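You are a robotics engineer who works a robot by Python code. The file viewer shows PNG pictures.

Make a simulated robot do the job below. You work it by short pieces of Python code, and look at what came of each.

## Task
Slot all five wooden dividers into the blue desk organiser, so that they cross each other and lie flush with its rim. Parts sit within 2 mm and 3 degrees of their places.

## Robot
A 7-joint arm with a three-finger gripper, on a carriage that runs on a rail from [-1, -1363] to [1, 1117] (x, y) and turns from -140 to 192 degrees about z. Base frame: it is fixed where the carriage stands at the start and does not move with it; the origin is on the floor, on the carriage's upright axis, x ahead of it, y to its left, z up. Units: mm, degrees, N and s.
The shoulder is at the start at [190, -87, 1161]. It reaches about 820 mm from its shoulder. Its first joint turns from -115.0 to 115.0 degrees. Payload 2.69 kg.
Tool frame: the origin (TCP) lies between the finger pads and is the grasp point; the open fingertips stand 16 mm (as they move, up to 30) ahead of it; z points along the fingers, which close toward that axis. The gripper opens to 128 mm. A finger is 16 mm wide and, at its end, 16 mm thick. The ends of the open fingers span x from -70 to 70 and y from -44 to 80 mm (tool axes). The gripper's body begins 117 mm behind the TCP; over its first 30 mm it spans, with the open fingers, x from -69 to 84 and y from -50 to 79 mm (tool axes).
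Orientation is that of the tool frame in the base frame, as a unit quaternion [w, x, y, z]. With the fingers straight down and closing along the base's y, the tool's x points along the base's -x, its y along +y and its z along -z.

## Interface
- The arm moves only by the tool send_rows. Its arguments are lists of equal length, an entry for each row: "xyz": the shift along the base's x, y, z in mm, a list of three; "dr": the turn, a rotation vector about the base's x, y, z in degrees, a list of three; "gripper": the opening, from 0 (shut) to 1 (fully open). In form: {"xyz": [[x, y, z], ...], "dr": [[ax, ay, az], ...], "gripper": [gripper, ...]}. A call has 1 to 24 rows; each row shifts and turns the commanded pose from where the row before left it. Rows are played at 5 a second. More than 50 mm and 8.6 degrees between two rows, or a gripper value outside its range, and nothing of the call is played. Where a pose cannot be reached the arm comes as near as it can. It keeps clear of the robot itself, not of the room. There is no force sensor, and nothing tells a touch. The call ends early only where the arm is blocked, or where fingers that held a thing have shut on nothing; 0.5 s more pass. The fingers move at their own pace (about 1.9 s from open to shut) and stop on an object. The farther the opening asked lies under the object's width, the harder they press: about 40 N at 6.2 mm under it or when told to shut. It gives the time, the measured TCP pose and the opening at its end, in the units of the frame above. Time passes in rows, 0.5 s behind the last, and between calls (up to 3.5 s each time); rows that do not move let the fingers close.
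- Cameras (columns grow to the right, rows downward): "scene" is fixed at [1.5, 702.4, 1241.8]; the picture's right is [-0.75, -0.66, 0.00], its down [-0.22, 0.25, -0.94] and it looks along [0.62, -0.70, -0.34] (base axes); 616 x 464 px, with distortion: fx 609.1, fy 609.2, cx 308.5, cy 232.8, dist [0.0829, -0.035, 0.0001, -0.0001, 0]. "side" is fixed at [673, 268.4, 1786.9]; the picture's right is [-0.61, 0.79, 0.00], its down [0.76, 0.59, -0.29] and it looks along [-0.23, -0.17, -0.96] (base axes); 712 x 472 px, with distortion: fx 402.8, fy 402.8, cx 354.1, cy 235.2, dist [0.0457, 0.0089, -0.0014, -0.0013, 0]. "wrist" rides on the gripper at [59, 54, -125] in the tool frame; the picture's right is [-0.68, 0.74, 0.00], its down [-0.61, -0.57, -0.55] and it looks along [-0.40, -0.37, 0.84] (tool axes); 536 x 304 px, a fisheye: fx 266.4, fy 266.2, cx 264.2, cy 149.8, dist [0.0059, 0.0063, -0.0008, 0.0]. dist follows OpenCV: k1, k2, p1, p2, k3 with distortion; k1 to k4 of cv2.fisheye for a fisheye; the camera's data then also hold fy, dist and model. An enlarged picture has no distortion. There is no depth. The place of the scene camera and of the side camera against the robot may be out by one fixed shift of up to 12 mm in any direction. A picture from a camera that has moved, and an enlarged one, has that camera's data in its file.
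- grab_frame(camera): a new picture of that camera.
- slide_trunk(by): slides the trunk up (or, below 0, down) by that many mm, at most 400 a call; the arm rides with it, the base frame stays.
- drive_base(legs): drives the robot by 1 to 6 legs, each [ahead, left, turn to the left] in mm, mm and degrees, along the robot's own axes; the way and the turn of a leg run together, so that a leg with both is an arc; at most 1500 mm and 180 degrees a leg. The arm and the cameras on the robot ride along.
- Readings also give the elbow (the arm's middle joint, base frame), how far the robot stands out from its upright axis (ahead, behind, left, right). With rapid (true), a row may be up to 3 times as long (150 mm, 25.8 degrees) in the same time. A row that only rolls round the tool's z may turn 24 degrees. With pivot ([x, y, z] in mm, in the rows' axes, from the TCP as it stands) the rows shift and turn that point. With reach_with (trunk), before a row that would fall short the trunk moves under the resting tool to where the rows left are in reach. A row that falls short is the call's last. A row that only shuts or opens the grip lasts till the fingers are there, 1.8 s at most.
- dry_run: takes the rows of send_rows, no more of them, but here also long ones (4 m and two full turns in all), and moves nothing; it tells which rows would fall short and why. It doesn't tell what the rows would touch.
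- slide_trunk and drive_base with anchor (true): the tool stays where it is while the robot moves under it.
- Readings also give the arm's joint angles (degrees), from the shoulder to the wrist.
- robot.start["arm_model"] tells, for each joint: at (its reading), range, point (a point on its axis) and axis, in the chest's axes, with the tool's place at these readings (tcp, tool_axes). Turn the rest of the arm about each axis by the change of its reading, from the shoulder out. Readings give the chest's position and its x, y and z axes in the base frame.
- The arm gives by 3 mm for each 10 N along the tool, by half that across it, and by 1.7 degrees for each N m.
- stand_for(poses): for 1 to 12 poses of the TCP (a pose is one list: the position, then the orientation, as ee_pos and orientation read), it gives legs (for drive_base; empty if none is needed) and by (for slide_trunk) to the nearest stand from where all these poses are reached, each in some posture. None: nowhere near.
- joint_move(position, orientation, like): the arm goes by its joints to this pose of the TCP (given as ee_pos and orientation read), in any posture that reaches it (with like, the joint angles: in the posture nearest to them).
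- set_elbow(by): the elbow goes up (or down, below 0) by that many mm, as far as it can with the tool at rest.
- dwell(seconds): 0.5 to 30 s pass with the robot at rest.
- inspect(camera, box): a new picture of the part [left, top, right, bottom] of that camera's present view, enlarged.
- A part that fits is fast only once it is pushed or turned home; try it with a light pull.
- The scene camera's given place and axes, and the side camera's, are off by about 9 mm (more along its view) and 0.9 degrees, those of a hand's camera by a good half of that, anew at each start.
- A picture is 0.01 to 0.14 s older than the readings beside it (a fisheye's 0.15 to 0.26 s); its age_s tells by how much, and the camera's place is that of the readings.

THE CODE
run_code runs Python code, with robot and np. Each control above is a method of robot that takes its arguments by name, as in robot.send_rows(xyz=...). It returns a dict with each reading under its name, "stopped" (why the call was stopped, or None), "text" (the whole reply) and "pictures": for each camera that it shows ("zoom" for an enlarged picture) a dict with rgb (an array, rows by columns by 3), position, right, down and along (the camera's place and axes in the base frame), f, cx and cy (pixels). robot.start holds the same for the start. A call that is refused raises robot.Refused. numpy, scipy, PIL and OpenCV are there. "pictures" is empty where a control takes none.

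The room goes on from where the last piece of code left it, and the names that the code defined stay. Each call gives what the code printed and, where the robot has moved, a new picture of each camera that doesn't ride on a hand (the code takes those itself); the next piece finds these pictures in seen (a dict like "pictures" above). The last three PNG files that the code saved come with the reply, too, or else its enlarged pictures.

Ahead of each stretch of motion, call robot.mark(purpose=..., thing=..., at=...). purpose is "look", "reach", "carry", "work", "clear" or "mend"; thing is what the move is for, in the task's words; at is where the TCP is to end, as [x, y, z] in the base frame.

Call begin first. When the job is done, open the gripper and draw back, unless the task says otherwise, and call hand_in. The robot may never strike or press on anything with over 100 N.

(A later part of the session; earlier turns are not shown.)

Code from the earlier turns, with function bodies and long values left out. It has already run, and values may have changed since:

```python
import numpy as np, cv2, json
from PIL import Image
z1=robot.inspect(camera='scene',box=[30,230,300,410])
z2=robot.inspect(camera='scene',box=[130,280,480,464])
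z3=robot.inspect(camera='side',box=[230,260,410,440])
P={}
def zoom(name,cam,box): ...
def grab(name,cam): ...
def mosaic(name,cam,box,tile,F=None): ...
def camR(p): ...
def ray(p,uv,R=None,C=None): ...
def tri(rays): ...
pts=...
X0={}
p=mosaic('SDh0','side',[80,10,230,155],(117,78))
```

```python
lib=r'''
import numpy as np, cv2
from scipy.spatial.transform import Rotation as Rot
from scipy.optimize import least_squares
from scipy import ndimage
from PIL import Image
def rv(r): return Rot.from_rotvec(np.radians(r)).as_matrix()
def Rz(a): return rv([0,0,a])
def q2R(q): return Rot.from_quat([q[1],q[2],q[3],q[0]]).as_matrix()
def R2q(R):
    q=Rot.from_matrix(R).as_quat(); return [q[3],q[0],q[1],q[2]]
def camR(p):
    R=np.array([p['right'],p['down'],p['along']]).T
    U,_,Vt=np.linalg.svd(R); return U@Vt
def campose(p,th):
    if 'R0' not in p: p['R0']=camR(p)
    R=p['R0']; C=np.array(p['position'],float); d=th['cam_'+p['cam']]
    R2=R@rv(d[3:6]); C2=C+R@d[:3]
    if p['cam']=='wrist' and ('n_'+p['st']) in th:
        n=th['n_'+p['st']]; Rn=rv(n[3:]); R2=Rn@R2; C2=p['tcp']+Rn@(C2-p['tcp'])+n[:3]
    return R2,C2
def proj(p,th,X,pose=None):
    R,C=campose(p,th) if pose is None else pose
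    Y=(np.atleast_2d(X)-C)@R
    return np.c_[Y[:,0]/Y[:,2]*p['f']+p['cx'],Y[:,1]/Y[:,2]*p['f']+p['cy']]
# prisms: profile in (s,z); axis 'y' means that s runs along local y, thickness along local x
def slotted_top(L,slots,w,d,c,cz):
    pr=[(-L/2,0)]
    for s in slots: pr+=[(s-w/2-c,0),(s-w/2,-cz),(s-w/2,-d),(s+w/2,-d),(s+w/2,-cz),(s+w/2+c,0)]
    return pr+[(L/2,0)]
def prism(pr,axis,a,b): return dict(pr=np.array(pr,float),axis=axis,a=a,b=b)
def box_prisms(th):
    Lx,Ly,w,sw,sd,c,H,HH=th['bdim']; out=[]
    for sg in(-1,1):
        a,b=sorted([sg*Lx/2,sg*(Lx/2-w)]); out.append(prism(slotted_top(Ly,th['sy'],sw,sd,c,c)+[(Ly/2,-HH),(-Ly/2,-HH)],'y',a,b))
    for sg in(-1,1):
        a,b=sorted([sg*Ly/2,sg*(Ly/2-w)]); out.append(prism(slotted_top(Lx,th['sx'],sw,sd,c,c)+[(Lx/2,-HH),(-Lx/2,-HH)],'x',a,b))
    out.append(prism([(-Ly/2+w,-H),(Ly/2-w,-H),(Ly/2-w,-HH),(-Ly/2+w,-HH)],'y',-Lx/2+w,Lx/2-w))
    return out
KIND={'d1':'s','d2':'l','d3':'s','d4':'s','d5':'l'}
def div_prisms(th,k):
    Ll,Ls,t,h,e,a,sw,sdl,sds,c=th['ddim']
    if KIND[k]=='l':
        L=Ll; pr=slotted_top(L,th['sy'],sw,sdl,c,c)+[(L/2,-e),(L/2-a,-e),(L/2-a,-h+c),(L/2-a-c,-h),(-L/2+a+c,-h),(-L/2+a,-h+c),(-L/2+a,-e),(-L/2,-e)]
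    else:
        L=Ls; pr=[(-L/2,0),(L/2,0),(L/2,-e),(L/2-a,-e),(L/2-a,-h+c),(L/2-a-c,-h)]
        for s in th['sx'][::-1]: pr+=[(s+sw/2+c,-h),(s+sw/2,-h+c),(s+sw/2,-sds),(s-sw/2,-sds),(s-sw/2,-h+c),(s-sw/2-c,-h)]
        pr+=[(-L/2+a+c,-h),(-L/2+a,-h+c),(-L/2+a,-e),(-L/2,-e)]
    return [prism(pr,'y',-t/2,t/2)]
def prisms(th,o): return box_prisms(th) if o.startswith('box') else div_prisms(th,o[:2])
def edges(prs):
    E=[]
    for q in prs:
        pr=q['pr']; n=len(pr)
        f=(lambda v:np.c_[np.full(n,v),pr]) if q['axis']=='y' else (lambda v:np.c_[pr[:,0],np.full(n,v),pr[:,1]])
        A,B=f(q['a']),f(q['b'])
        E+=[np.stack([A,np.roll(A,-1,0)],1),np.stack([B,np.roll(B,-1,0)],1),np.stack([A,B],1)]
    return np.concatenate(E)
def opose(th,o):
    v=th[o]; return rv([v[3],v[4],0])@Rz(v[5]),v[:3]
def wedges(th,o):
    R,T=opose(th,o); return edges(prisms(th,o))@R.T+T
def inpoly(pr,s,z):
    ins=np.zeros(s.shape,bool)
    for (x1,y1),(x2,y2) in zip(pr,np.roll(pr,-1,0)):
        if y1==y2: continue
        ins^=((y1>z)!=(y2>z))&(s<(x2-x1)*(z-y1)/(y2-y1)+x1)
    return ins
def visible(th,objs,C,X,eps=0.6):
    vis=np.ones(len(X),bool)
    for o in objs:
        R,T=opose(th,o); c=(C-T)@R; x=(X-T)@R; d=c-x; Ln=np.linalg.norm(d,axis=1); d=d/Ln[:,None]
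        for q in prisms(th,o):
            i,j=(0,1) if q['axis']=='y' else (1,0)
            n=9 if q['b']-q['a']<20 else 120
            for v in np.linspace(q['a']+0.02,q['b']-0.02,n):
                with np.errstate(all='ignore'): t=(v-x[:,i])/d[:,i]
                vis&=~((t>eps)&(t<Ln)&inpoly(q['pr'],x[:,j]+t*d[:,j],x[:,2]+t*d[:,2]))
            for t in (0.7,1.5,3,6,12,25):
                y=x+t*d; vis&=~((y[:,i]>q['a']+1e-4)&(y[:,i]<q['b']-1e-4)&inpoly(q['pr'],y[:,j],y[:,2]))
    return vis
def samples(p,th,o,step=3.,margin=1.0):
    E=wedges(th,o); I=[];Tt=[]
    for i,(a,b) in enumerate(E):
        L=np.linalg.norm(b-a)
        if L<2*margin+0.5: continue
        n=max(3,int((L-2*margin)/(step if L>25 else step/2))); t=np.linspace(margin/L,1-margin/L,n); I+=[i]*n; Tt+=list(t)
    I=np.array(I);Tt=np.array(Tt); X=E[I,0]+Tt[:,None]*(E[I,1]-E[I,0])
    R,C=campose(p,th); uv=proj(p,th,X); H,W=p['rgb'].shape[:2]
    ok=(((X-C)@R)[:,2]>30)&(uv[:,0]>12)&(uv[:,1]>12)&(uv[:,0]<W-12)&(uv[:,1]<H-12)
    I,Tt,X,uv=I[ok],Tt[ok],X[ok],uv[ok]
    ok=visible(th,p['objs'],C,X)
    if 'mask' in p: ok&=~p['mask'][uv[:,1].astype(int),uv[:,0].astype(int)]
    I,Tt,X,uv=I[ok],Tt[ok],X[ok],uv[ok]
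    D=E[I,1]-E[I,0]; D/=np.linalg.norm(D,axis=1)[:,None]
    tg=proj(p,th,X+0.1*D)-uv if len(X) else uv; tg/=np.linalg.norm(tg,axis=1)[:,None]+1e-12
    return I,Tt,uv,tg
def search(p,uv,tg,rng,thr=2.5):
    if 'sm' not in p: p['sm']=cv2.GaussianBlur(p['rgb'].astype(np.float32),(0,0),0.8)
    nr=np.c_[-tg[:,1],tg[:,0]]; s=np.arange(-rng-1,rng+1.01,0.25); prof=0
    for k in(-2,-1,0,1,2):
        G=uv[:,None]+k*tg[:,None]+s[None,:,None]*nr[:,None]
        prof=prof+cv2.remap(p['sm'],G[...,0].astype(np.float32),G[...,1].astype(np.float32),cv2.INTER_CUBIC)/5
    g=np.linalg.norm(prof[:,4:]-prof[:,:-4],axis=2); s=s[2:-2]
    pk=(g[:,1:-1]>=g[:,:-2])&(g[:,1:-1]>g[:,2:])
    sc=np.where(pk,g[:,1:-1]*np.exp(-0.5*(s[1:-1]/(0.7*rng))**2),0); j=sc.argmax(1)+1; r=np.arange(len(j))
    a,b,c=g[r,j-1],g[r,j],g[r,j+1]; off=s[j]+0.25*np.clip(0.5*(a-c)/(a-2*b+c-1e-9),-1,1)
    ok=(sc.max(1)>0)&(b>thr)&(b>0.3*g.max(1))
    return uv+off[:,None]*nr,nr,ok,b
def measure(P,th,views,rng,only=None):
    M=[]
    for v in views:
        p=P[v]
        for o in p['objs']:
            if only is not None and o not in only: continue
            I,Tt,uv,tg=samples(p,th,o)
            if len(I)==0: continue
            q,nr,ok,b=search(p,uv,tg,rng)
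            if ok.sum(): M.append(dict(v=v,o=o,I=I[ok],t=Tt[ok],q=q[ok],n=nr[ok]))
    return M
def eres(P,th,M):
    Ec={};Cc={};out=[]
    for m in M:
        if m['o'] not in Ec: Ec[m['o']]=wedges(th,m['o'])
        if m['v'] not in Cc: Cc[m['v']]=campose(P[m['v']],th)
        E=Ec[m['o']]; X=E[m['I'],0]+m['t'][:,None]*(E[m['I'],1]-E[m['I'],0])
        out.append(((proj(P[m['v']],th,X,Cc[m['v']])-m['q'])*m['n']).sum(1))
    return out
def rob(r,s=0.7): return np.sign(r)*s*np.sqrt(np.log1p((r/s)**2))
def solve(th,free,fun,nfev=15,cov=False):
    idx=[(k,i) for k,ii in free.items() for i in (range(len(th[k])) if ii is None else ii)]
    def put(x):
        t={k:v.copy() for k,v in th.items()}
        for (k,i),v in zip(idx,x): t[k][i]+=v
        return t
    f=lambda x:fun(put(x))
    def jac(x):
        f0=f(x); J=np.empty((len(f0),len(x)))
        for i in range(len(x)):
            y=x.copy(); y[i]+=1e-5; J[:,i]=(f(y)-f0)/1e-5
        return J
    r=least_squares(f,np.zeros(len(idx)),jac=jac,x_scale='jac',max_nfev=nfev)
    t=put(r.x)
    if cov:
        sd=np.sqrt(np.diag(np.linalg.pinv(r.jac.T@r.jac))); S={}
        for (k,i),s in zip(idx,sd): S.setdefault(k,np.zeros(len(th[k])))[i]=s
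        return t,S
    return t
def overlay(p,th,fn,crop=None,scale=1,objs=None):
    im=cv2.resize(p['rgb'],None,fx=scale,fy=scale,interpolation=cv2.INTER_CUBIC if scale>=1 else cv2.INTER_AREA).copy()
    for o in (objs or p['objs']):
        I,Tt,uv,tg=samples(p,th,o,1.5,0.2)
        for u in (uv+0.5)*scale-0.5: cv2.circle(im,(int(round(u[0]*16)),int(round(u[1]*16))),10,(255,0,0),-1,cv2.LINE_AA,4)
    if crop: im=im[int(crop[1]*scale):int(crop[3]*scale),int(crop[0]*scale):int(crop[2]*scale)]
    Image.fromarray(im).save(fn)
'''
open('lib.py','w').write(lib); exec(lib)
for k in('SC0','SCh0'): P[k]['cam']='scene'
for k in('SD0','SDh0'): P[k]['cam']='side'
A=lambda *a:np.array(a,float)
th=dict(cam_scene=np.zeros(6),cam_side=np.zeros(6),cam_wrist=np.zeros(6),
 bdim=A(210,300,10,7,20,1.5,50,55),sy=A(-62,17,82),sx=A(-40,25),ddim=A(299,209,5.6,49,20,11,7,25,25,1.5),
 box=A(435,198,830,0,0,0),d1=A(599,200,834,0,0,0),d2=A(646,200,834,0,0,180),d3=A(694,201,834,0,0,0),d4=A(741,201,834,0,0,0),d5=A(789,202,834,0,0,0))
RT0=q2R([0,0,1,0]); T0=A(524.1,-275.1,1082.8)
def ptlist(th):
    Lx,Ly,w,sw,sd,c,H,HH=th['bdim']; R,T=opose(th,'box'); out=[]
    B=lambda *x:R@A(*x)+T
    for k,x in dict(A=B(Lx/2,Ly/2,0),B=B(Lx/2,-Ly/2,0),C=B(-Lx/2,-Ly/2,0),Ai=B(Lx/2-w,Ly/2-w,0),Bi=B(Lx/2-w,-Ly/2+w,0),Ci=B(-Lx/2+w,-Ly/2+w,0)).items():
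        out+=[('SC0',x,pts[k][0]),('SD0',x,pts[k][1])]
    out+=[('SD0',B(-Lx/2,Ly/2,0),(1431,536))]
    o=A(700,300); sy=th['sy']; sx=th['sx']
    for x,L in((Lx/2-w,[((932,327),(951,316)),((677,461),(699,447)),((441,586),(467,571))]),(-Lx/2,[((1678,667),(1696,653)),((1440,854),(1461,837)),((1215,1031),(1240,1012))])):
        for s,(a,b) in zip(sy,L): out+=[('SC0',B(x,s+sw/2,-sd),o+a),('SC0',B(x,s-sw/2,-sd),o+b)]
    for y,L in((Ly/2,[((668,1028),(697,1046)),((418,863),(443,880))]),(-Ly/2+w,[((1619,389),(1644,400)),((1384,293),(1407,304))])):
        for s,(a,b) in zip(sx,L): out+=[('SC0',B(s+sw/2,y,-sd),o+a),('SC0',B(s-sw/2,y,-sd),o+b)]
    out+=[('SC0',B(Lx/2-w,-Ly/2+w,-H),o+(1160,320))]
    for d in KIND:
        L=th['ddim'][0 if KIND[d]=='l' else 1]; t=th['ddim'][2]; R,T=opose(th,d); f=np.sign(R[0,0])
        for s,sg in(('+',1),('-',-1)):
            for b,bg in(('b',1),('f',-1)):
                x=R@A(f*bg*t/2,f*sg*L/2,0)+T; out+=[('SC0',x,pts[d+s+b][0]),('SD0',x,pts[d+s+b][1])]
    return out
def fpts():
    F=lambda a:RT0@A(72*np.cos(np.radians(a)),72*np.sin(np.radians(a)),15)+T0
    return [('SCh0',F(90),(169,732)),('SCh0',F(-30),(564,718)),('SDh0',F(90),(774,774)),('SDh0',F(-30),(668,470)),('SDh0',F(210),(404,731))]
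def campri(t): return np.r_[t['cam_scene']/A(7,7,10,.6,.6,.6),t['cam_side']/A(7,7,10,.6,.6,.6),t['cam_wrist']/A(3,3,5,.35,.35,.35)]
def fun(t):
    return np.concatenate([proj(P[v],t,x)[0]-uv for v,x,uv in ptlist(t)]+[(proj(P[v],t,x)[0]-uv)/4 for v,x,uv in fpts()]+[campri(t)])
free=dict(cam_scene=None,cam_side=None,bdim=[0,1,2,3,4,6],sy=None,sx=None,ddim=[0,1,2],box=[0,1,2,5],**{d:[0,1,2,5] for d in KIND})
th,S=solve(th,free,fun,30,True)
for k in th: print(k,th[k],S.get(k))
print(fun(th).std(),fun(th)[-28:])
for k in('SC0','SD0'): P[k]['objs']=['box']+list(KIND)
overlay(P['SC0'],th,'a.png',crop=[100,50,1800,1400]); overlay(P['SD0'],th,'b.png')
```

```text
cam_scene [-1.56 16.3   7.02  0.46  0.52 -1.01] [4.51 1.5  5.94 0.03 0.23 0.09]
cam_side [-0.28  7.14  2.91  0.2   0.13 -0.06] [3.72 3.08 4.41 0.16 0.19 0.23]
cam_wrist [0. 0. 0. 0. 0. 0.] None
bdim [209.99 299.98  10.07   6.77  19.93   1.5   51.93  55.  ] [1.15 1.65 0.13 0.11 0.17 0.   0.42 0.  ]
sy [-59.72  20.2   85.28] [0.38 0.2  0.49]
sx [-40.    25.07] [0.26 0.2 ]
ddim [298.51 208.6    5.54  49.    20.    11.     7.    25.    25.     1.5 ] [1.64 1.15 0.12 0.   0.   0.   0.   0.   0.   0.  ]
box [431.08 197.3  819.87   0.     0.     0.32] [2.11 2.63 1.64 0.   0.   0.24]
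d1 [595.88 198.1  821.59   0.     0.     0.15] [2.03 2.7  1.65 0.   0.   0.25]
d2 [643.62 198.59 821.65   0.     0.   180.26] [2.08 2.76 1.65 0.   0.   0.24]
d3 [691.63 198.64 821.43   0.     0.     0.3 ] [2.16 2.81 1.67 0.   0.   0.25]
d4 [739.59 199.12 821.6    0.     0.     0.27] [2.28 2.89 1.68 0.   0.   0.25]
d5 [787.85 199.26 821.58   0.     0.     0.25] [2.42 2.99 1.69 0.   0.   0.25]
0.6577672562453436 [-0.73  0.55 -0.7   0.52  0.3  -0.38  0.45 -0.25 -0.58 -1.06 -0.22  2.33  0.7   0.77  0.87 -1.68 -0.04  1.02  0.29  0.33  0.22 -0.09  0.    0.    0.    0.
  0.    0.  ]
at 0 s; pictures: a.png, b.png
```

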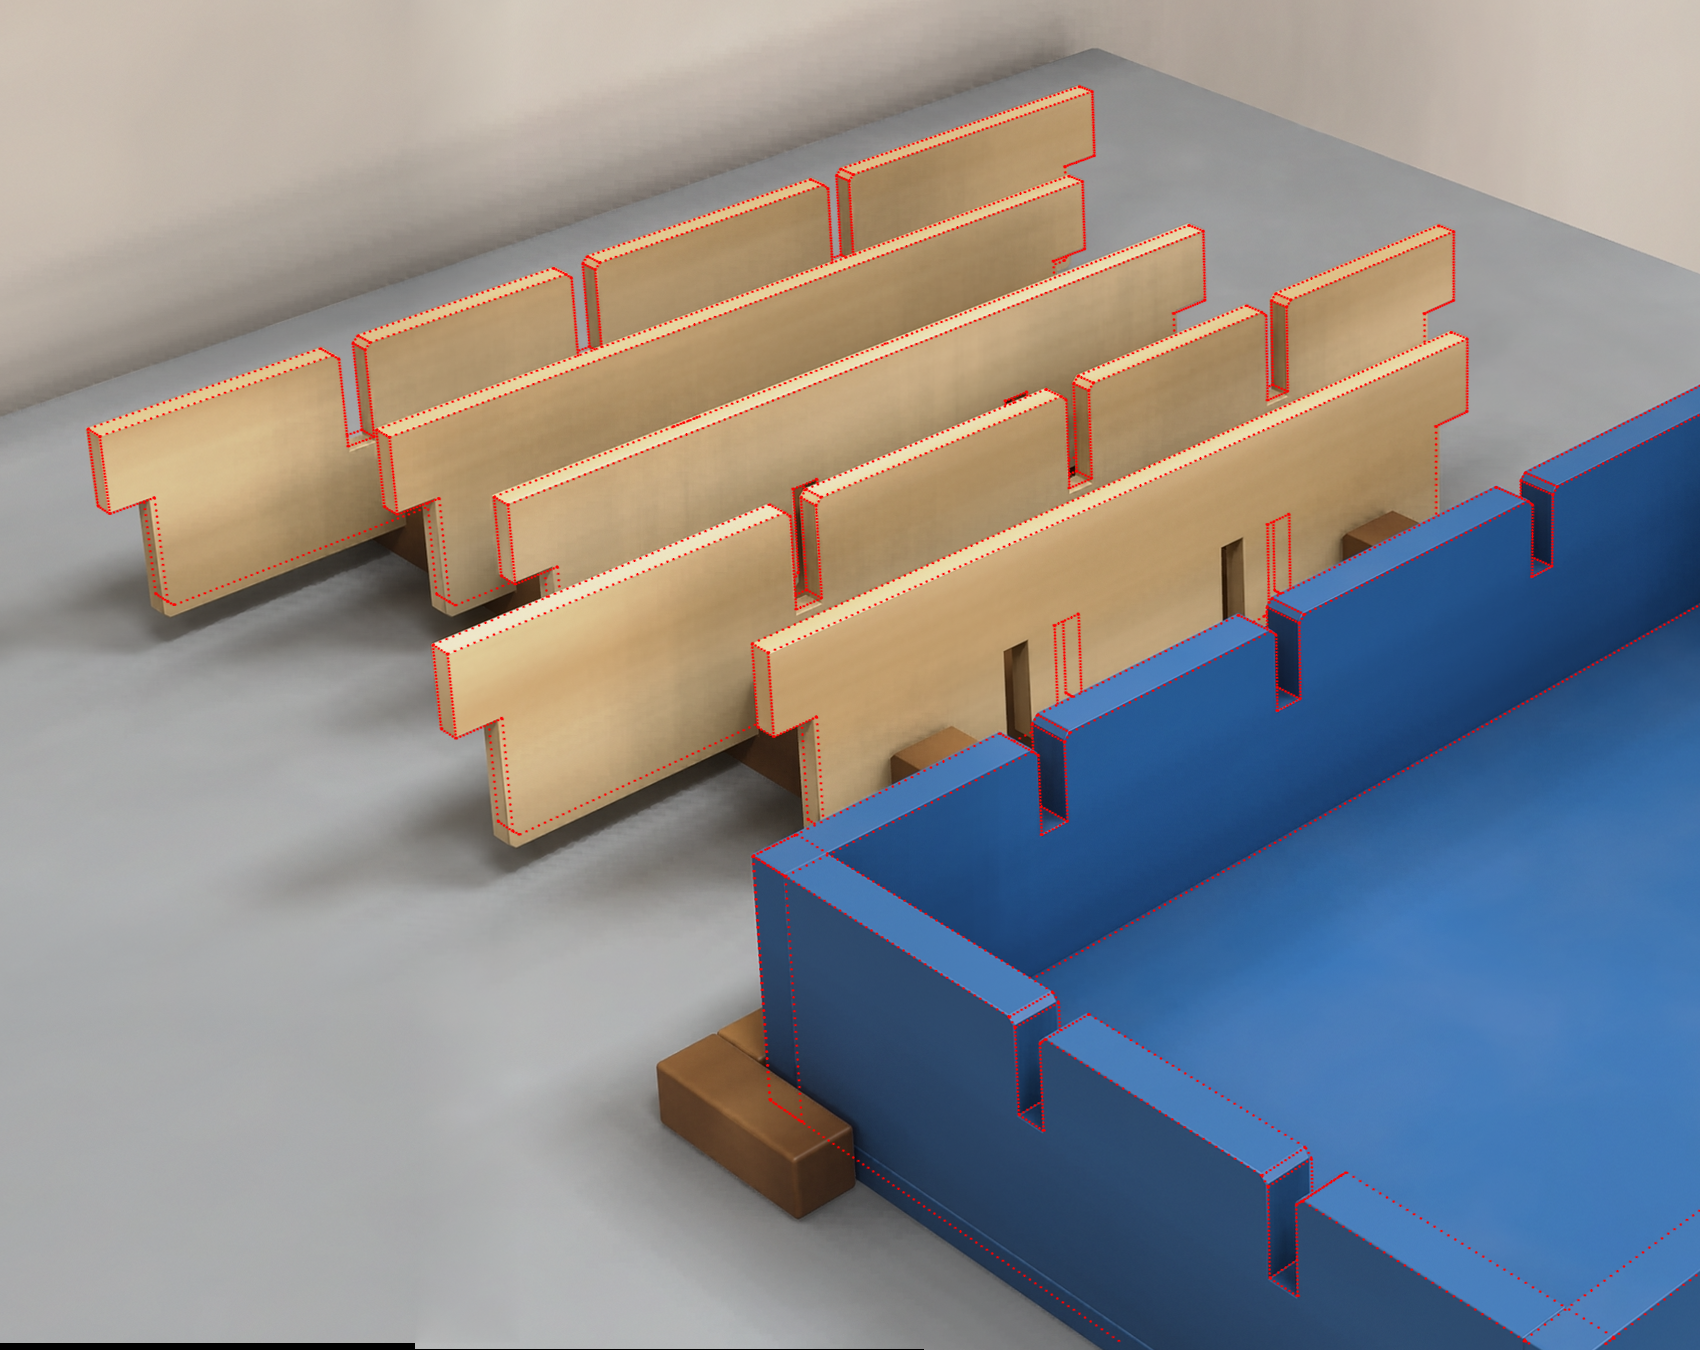

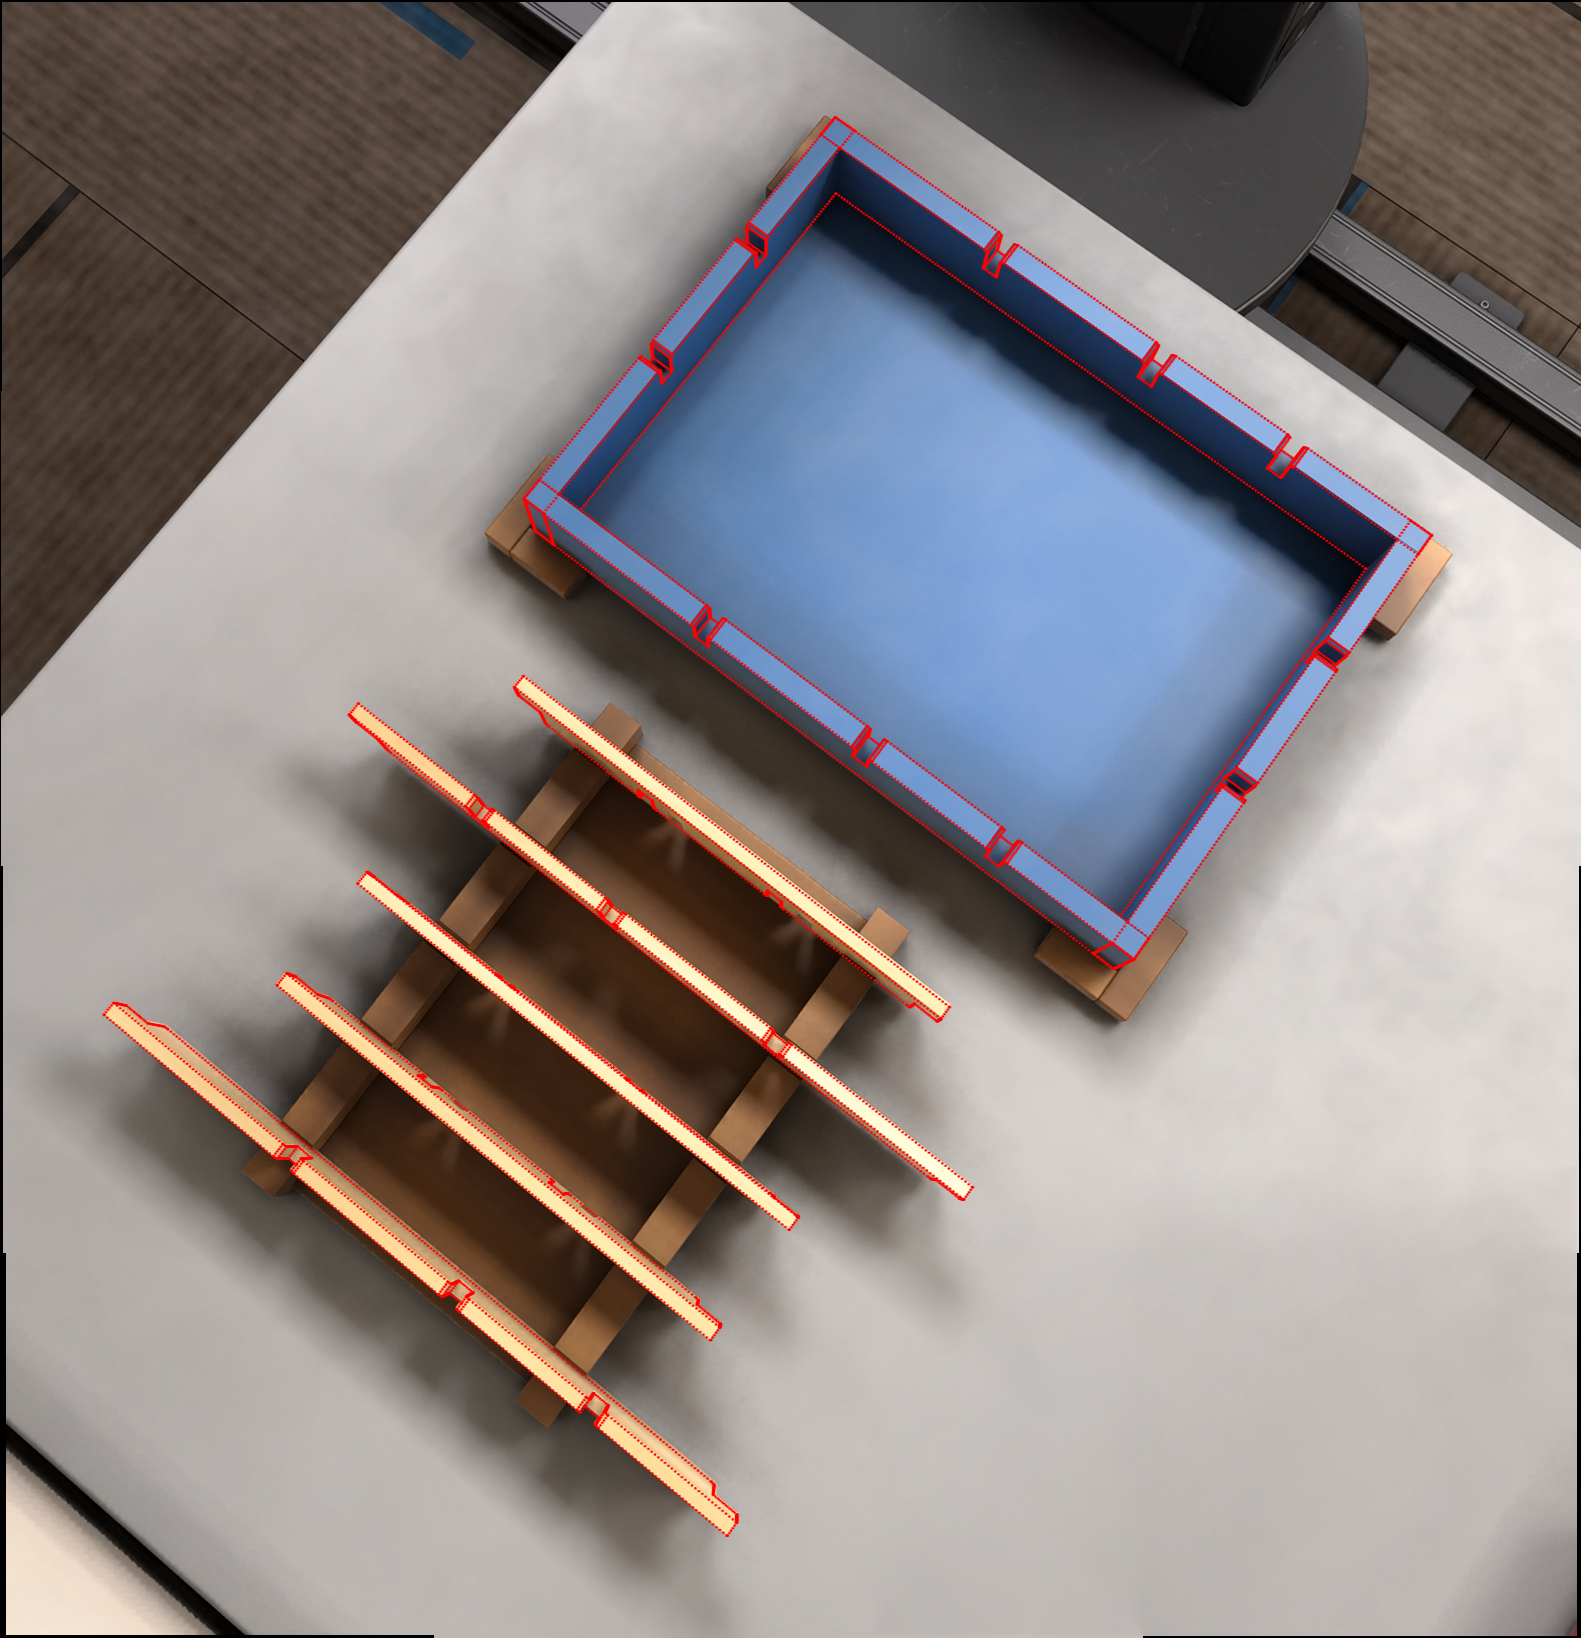

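```python
import time
th['d1'][5]+=180; th['d4'][5]+=180
th['ddim'][3]=51.7; th['ddim'][5]=10; th['bdim'][7]=58; th['ddim'][7]=26.3; th['ddim'][8]=25.5
free=dict(cam_scene=None,cam_side=None,bdim=None,sy=None,sx=None,ddim=None,box=[0,1,2,5],**{d:[0,1,2,4,5] for d in KIND})
t0=time.time()
for rng in(5,3,2):
    M=measure(P,th,['SC0','SD0'],rng)
    def fun(t):
        return np.concatenate([rob(np.concatenate(eres(P,t,M)))]+[(proj(P[v],t,x)[0]-uv)/4 for v,x,uv in fpts()]+[campri(t)])
    th,S=solve(th,free,fun,12,True)
    r=np.concatenate(eres(P,th,M)); print(len(r),np.median(abs(r)),r.std(),time.time()-t0)
for k in th: print(k,th[k],S.get(k))
overlay(P['SC0'],th,'a.png',crop=[450,350,1450,1000],scale=2)
p=mosaic('Wf0','wrist',[100,20,440,290],(134,76),F=900); p['cam']='wrist'; p['st']='0'; print(p['rgb'].shape)
Image.fromarray(p['rgb']).save('b.png')
```

```text
6506 0.19428838164279558 0.9718905569695818 1.79732084274292
6134 0.17553549115796463 0.5373359964691762 3.1633646488189697
6108 0.173011395968475 0.4249624197673661 4.203855991363525
cam_scene [-6.97 16.22 12.25  0.5   0.83 -0.92] [4.45 1.4  5.71 0.01 0.22 0.08]
cam_side [ 4.38  8.76  4.86  0.19 -0.29  0.33] [2.82 1.82 4.26 0.03 0.07 0.23]
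cam_wrist [0. 0. 0. 0. 0. 0.] None
bdim [209.54 299.42   9.88   6.81  20.16   1.42  51.78  59.48] [1.1  1.57 0.05 0.05 0.11 0.03 0.27 0.32]
sy [-59.88  19.98  84.89] [0.32 0.11 0.45]
sx [-39.9   25.02] [0.21 0.13]
ddim [298.32 208.51   6.05  51.51  19.66  10.04   6.94  26.37  25.12   1.36] [1.57 1.1  0.04 0.27 0.11 0.06 0.06 0.16 0.16 0.04]
box [434.94 195.77 819.78   0.     0.     0.05] [2.03 2.53 1.57 0.   0.   0.24]
d1 [598.62 196.   821.68   0.    -0.04 180.06] [1.96 2.6  1.57 0.   0.07 0.24]
d2 [646.54 196.02 821.69   0.    -0.12 180.06] [2.01 2.66 1.57 0.   0.06 0.24]
d3 [694.48 195.99 821.67   0.    -0.32   0.07] [2.09 2.72 1.57 0.   0.08 0.24]
d4 [742.49 196.05 821.62   0.    -0.1  180.06] [2.2  2.8  1.57 0.   0.07 0.24]
d5 [790.42 196.05 821.63   0.    -0.07   0.05] [2.33 2.89 1.57 0.   0.06 0.24]
(1431, 1495, 3)
at 0 s; pictures: a.png, b.png
```

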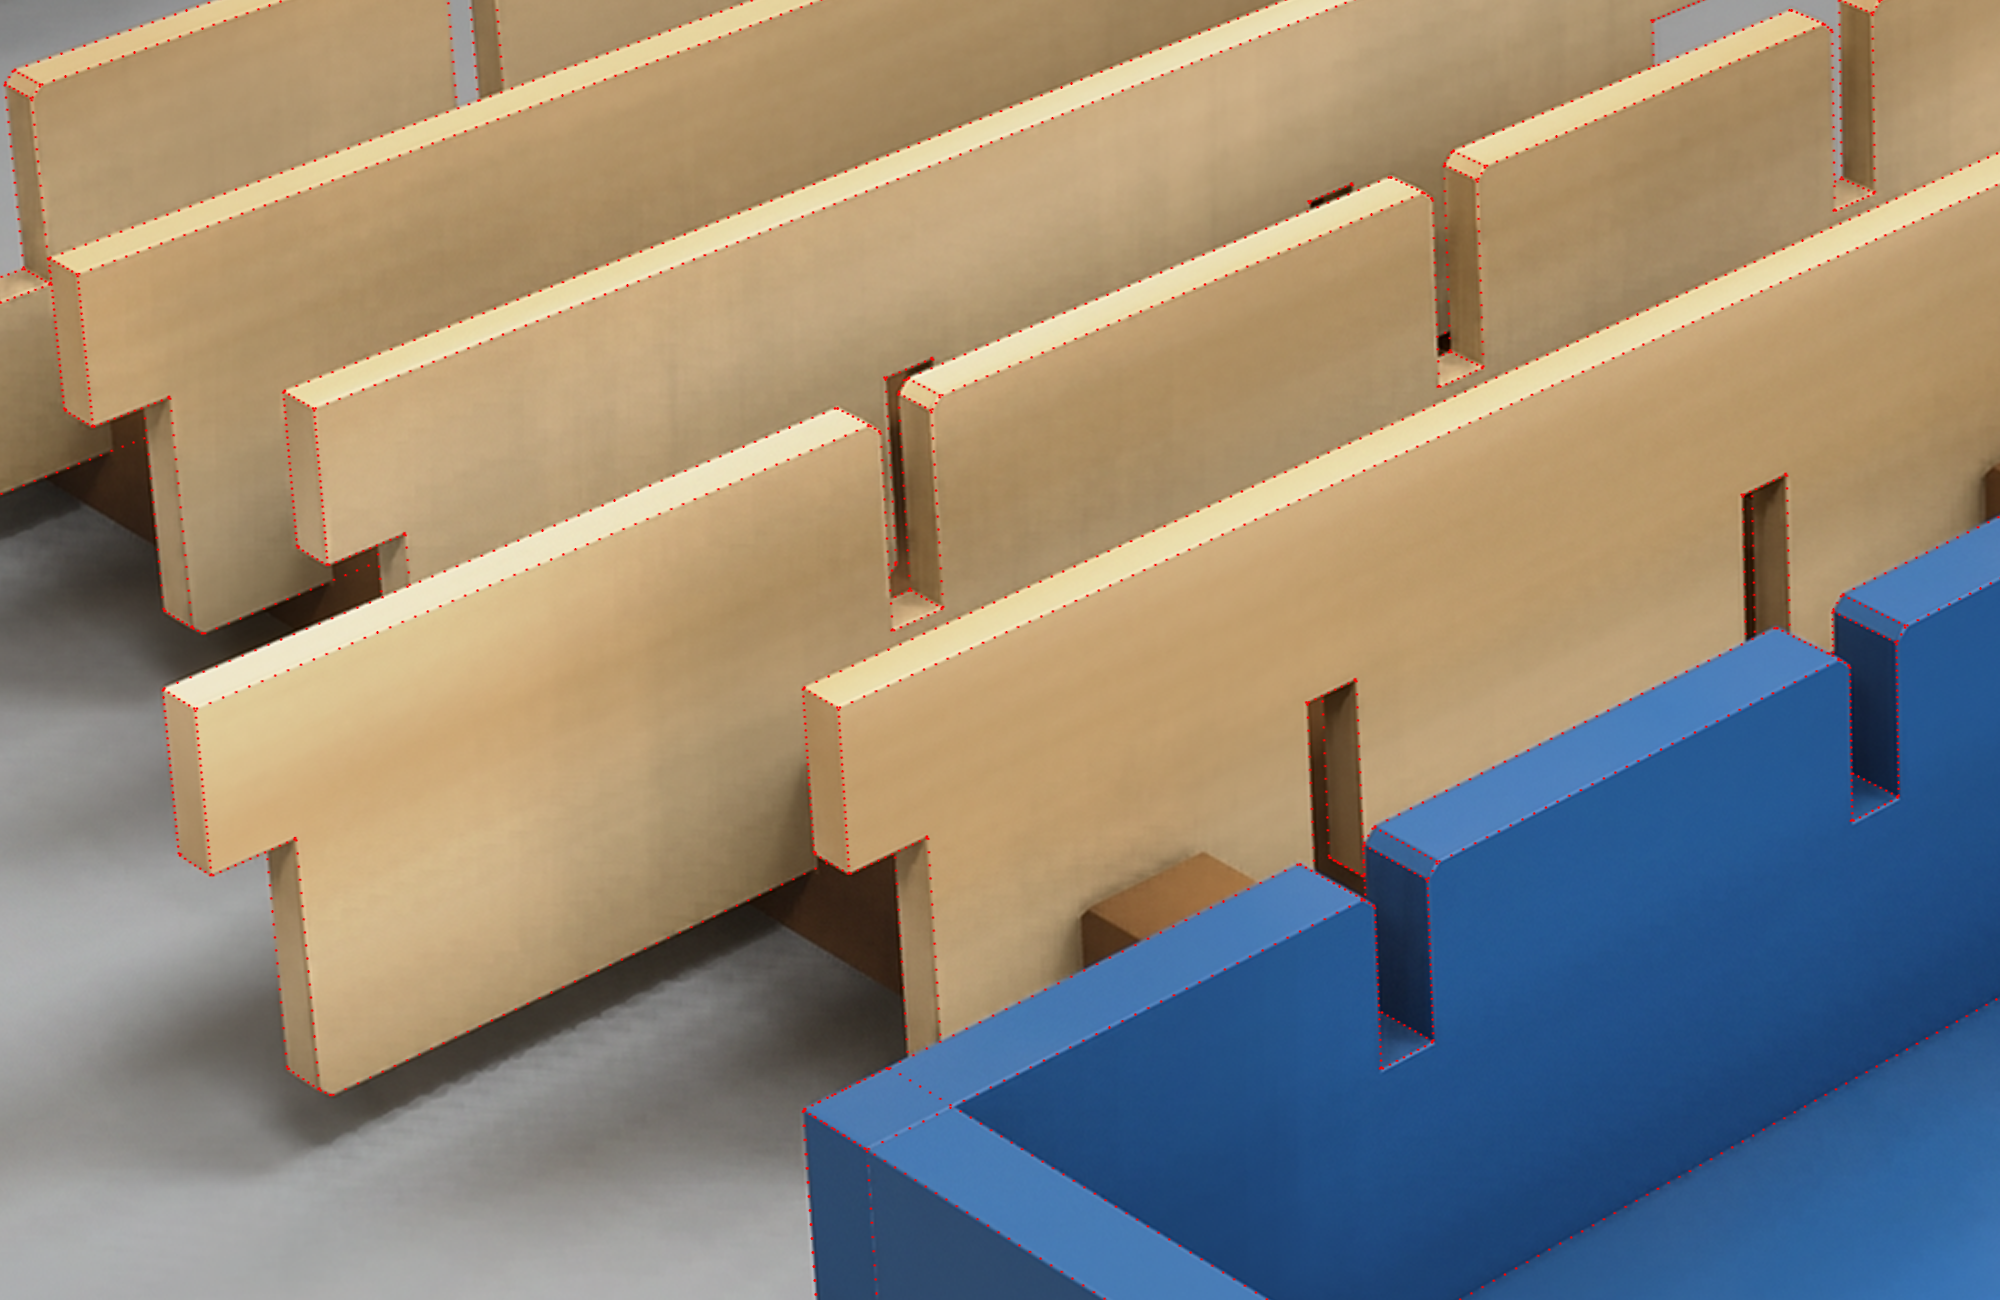

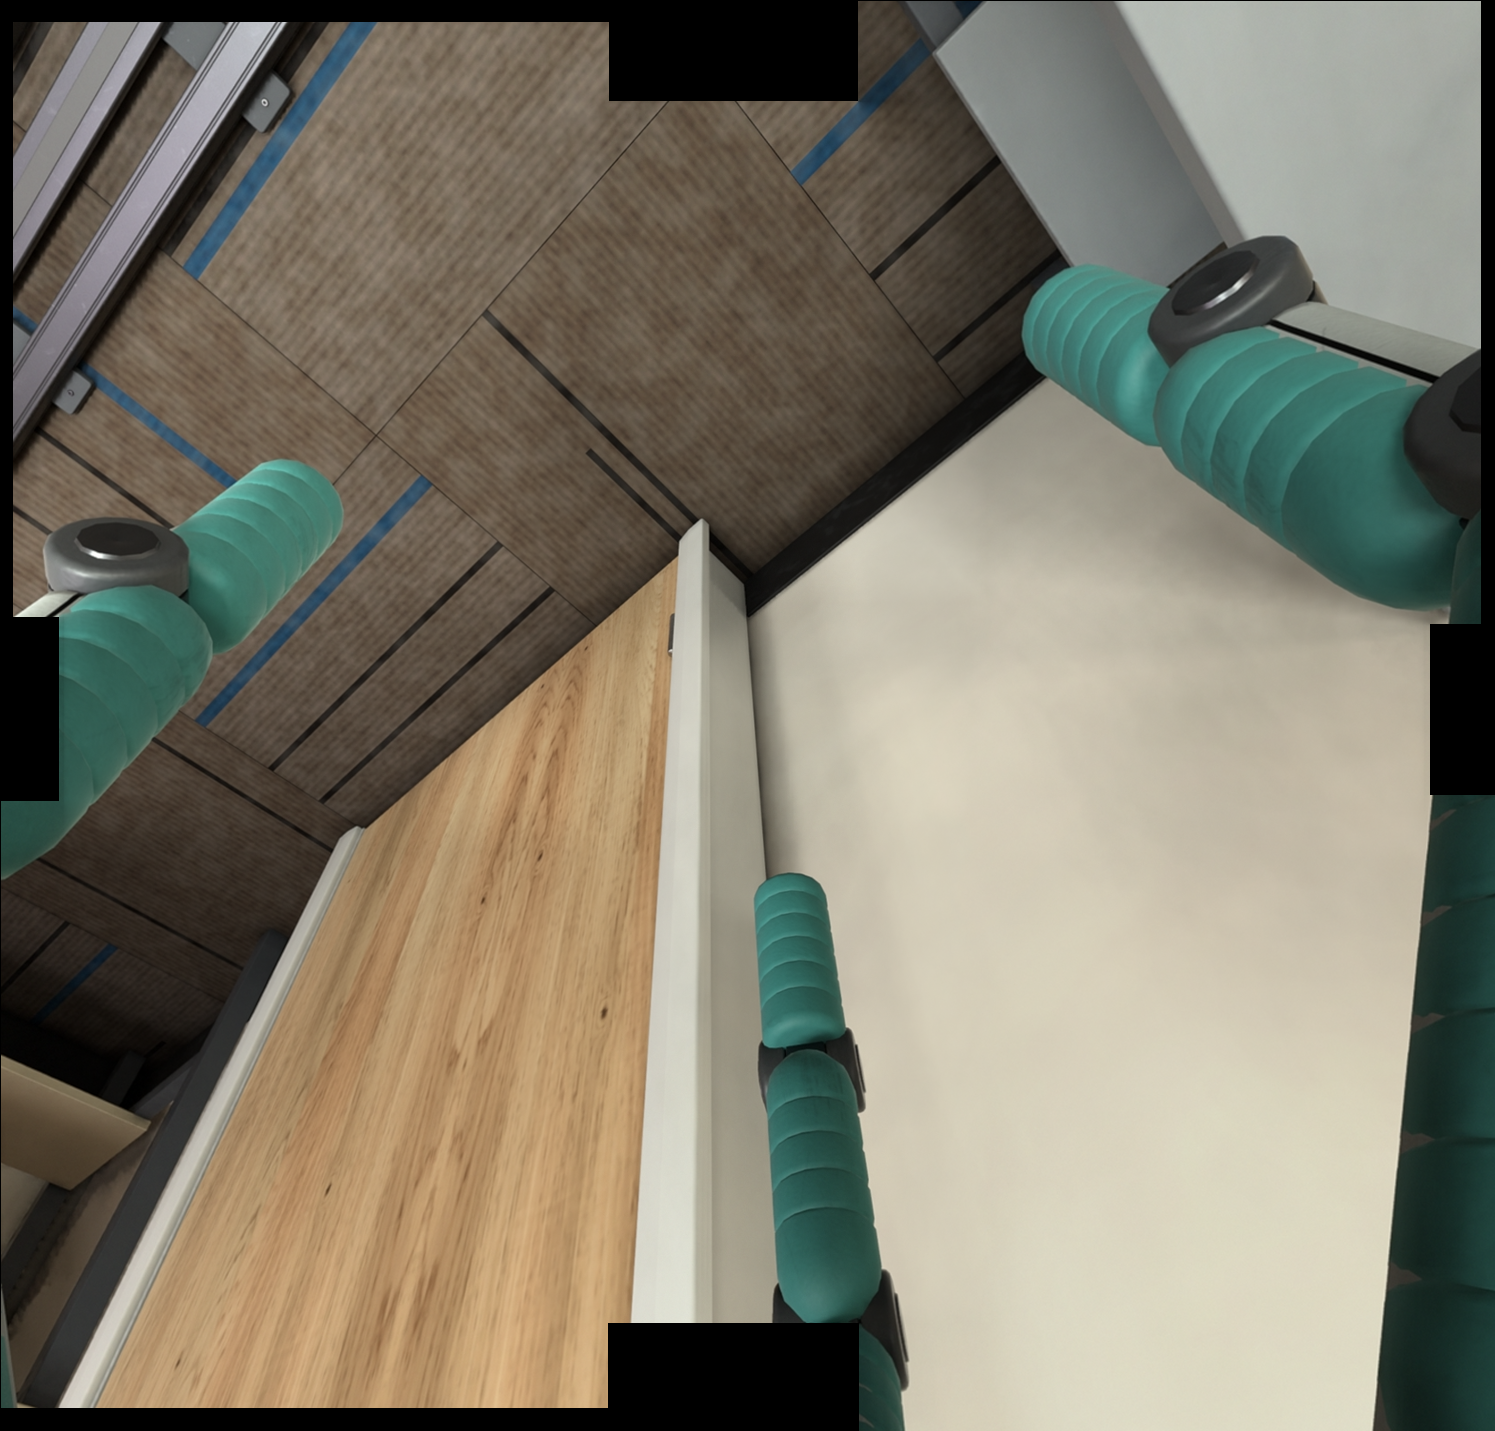

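```python
def toolR(psi,lean=0): return rv([0,-lean,0])@Rz(psi)@RT0
print(toolR(0,10)[:,2])
for x in(695,735,740,787):
    for lean in(0,2,4,6,8,9,10,12,14,17):
        r=robot.stand_for(poses=[[x,196,832]+R2q(toolR(30,lean))])
        print(x,lean,r['text'].replace('\n',' | ')[:200])
        if r.get('legs') is not None: break
Image.fromarray(cv2.resize(P['SD0']['rgb'][880:1450,480:950],None,fx=3,fy=3,interpolation=cv2.INTER_CUBIC)).save('a.png')
Image.fromarray(cv2.resize((255*(P['SC0']['rgb'][480:900,420:1150]/255.)**0.6).astype(np.uint8),None,fx=2.5,fy=2.5,interpolation=cv2.INTER_CUBIC)).save('b.png')
```

```text
[ 0.17  0.   -0.98]
695 0 legs: [[0.1, 150.2, 0.0], [0.0, 0.0, 15.0]] | by: 0.0
735 0 legs: None | by: None
735 2 legs: None | by: None
735 4 legs: [[0.1, 150.2, 0.0], [0.0, 0.0, 15.0]] | by: 0.0
740 0 legs: None | by: None
740 2 legs: None | by: None
740 4 legs: [[0.1, 224.4, 0.0], [0.0, 0.0, 15.0]] | by: 0.0
787 0 legs: None | by: None
787 2 legs: None | by: None
787 4 legs: None | by: None
787 6 legs: None | by: None
787 8 legs: None | by: None
787 9 legs: None | by: None
787 10 legs: None | by: None
787 12 legs: None | by: None
787 14 legs: [[0.1, 224.4, 0.0], [0.0, 0.0, 15.0]] | by: 0.0
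at 0 s; pictures: scene, side, a.png, b.png
```

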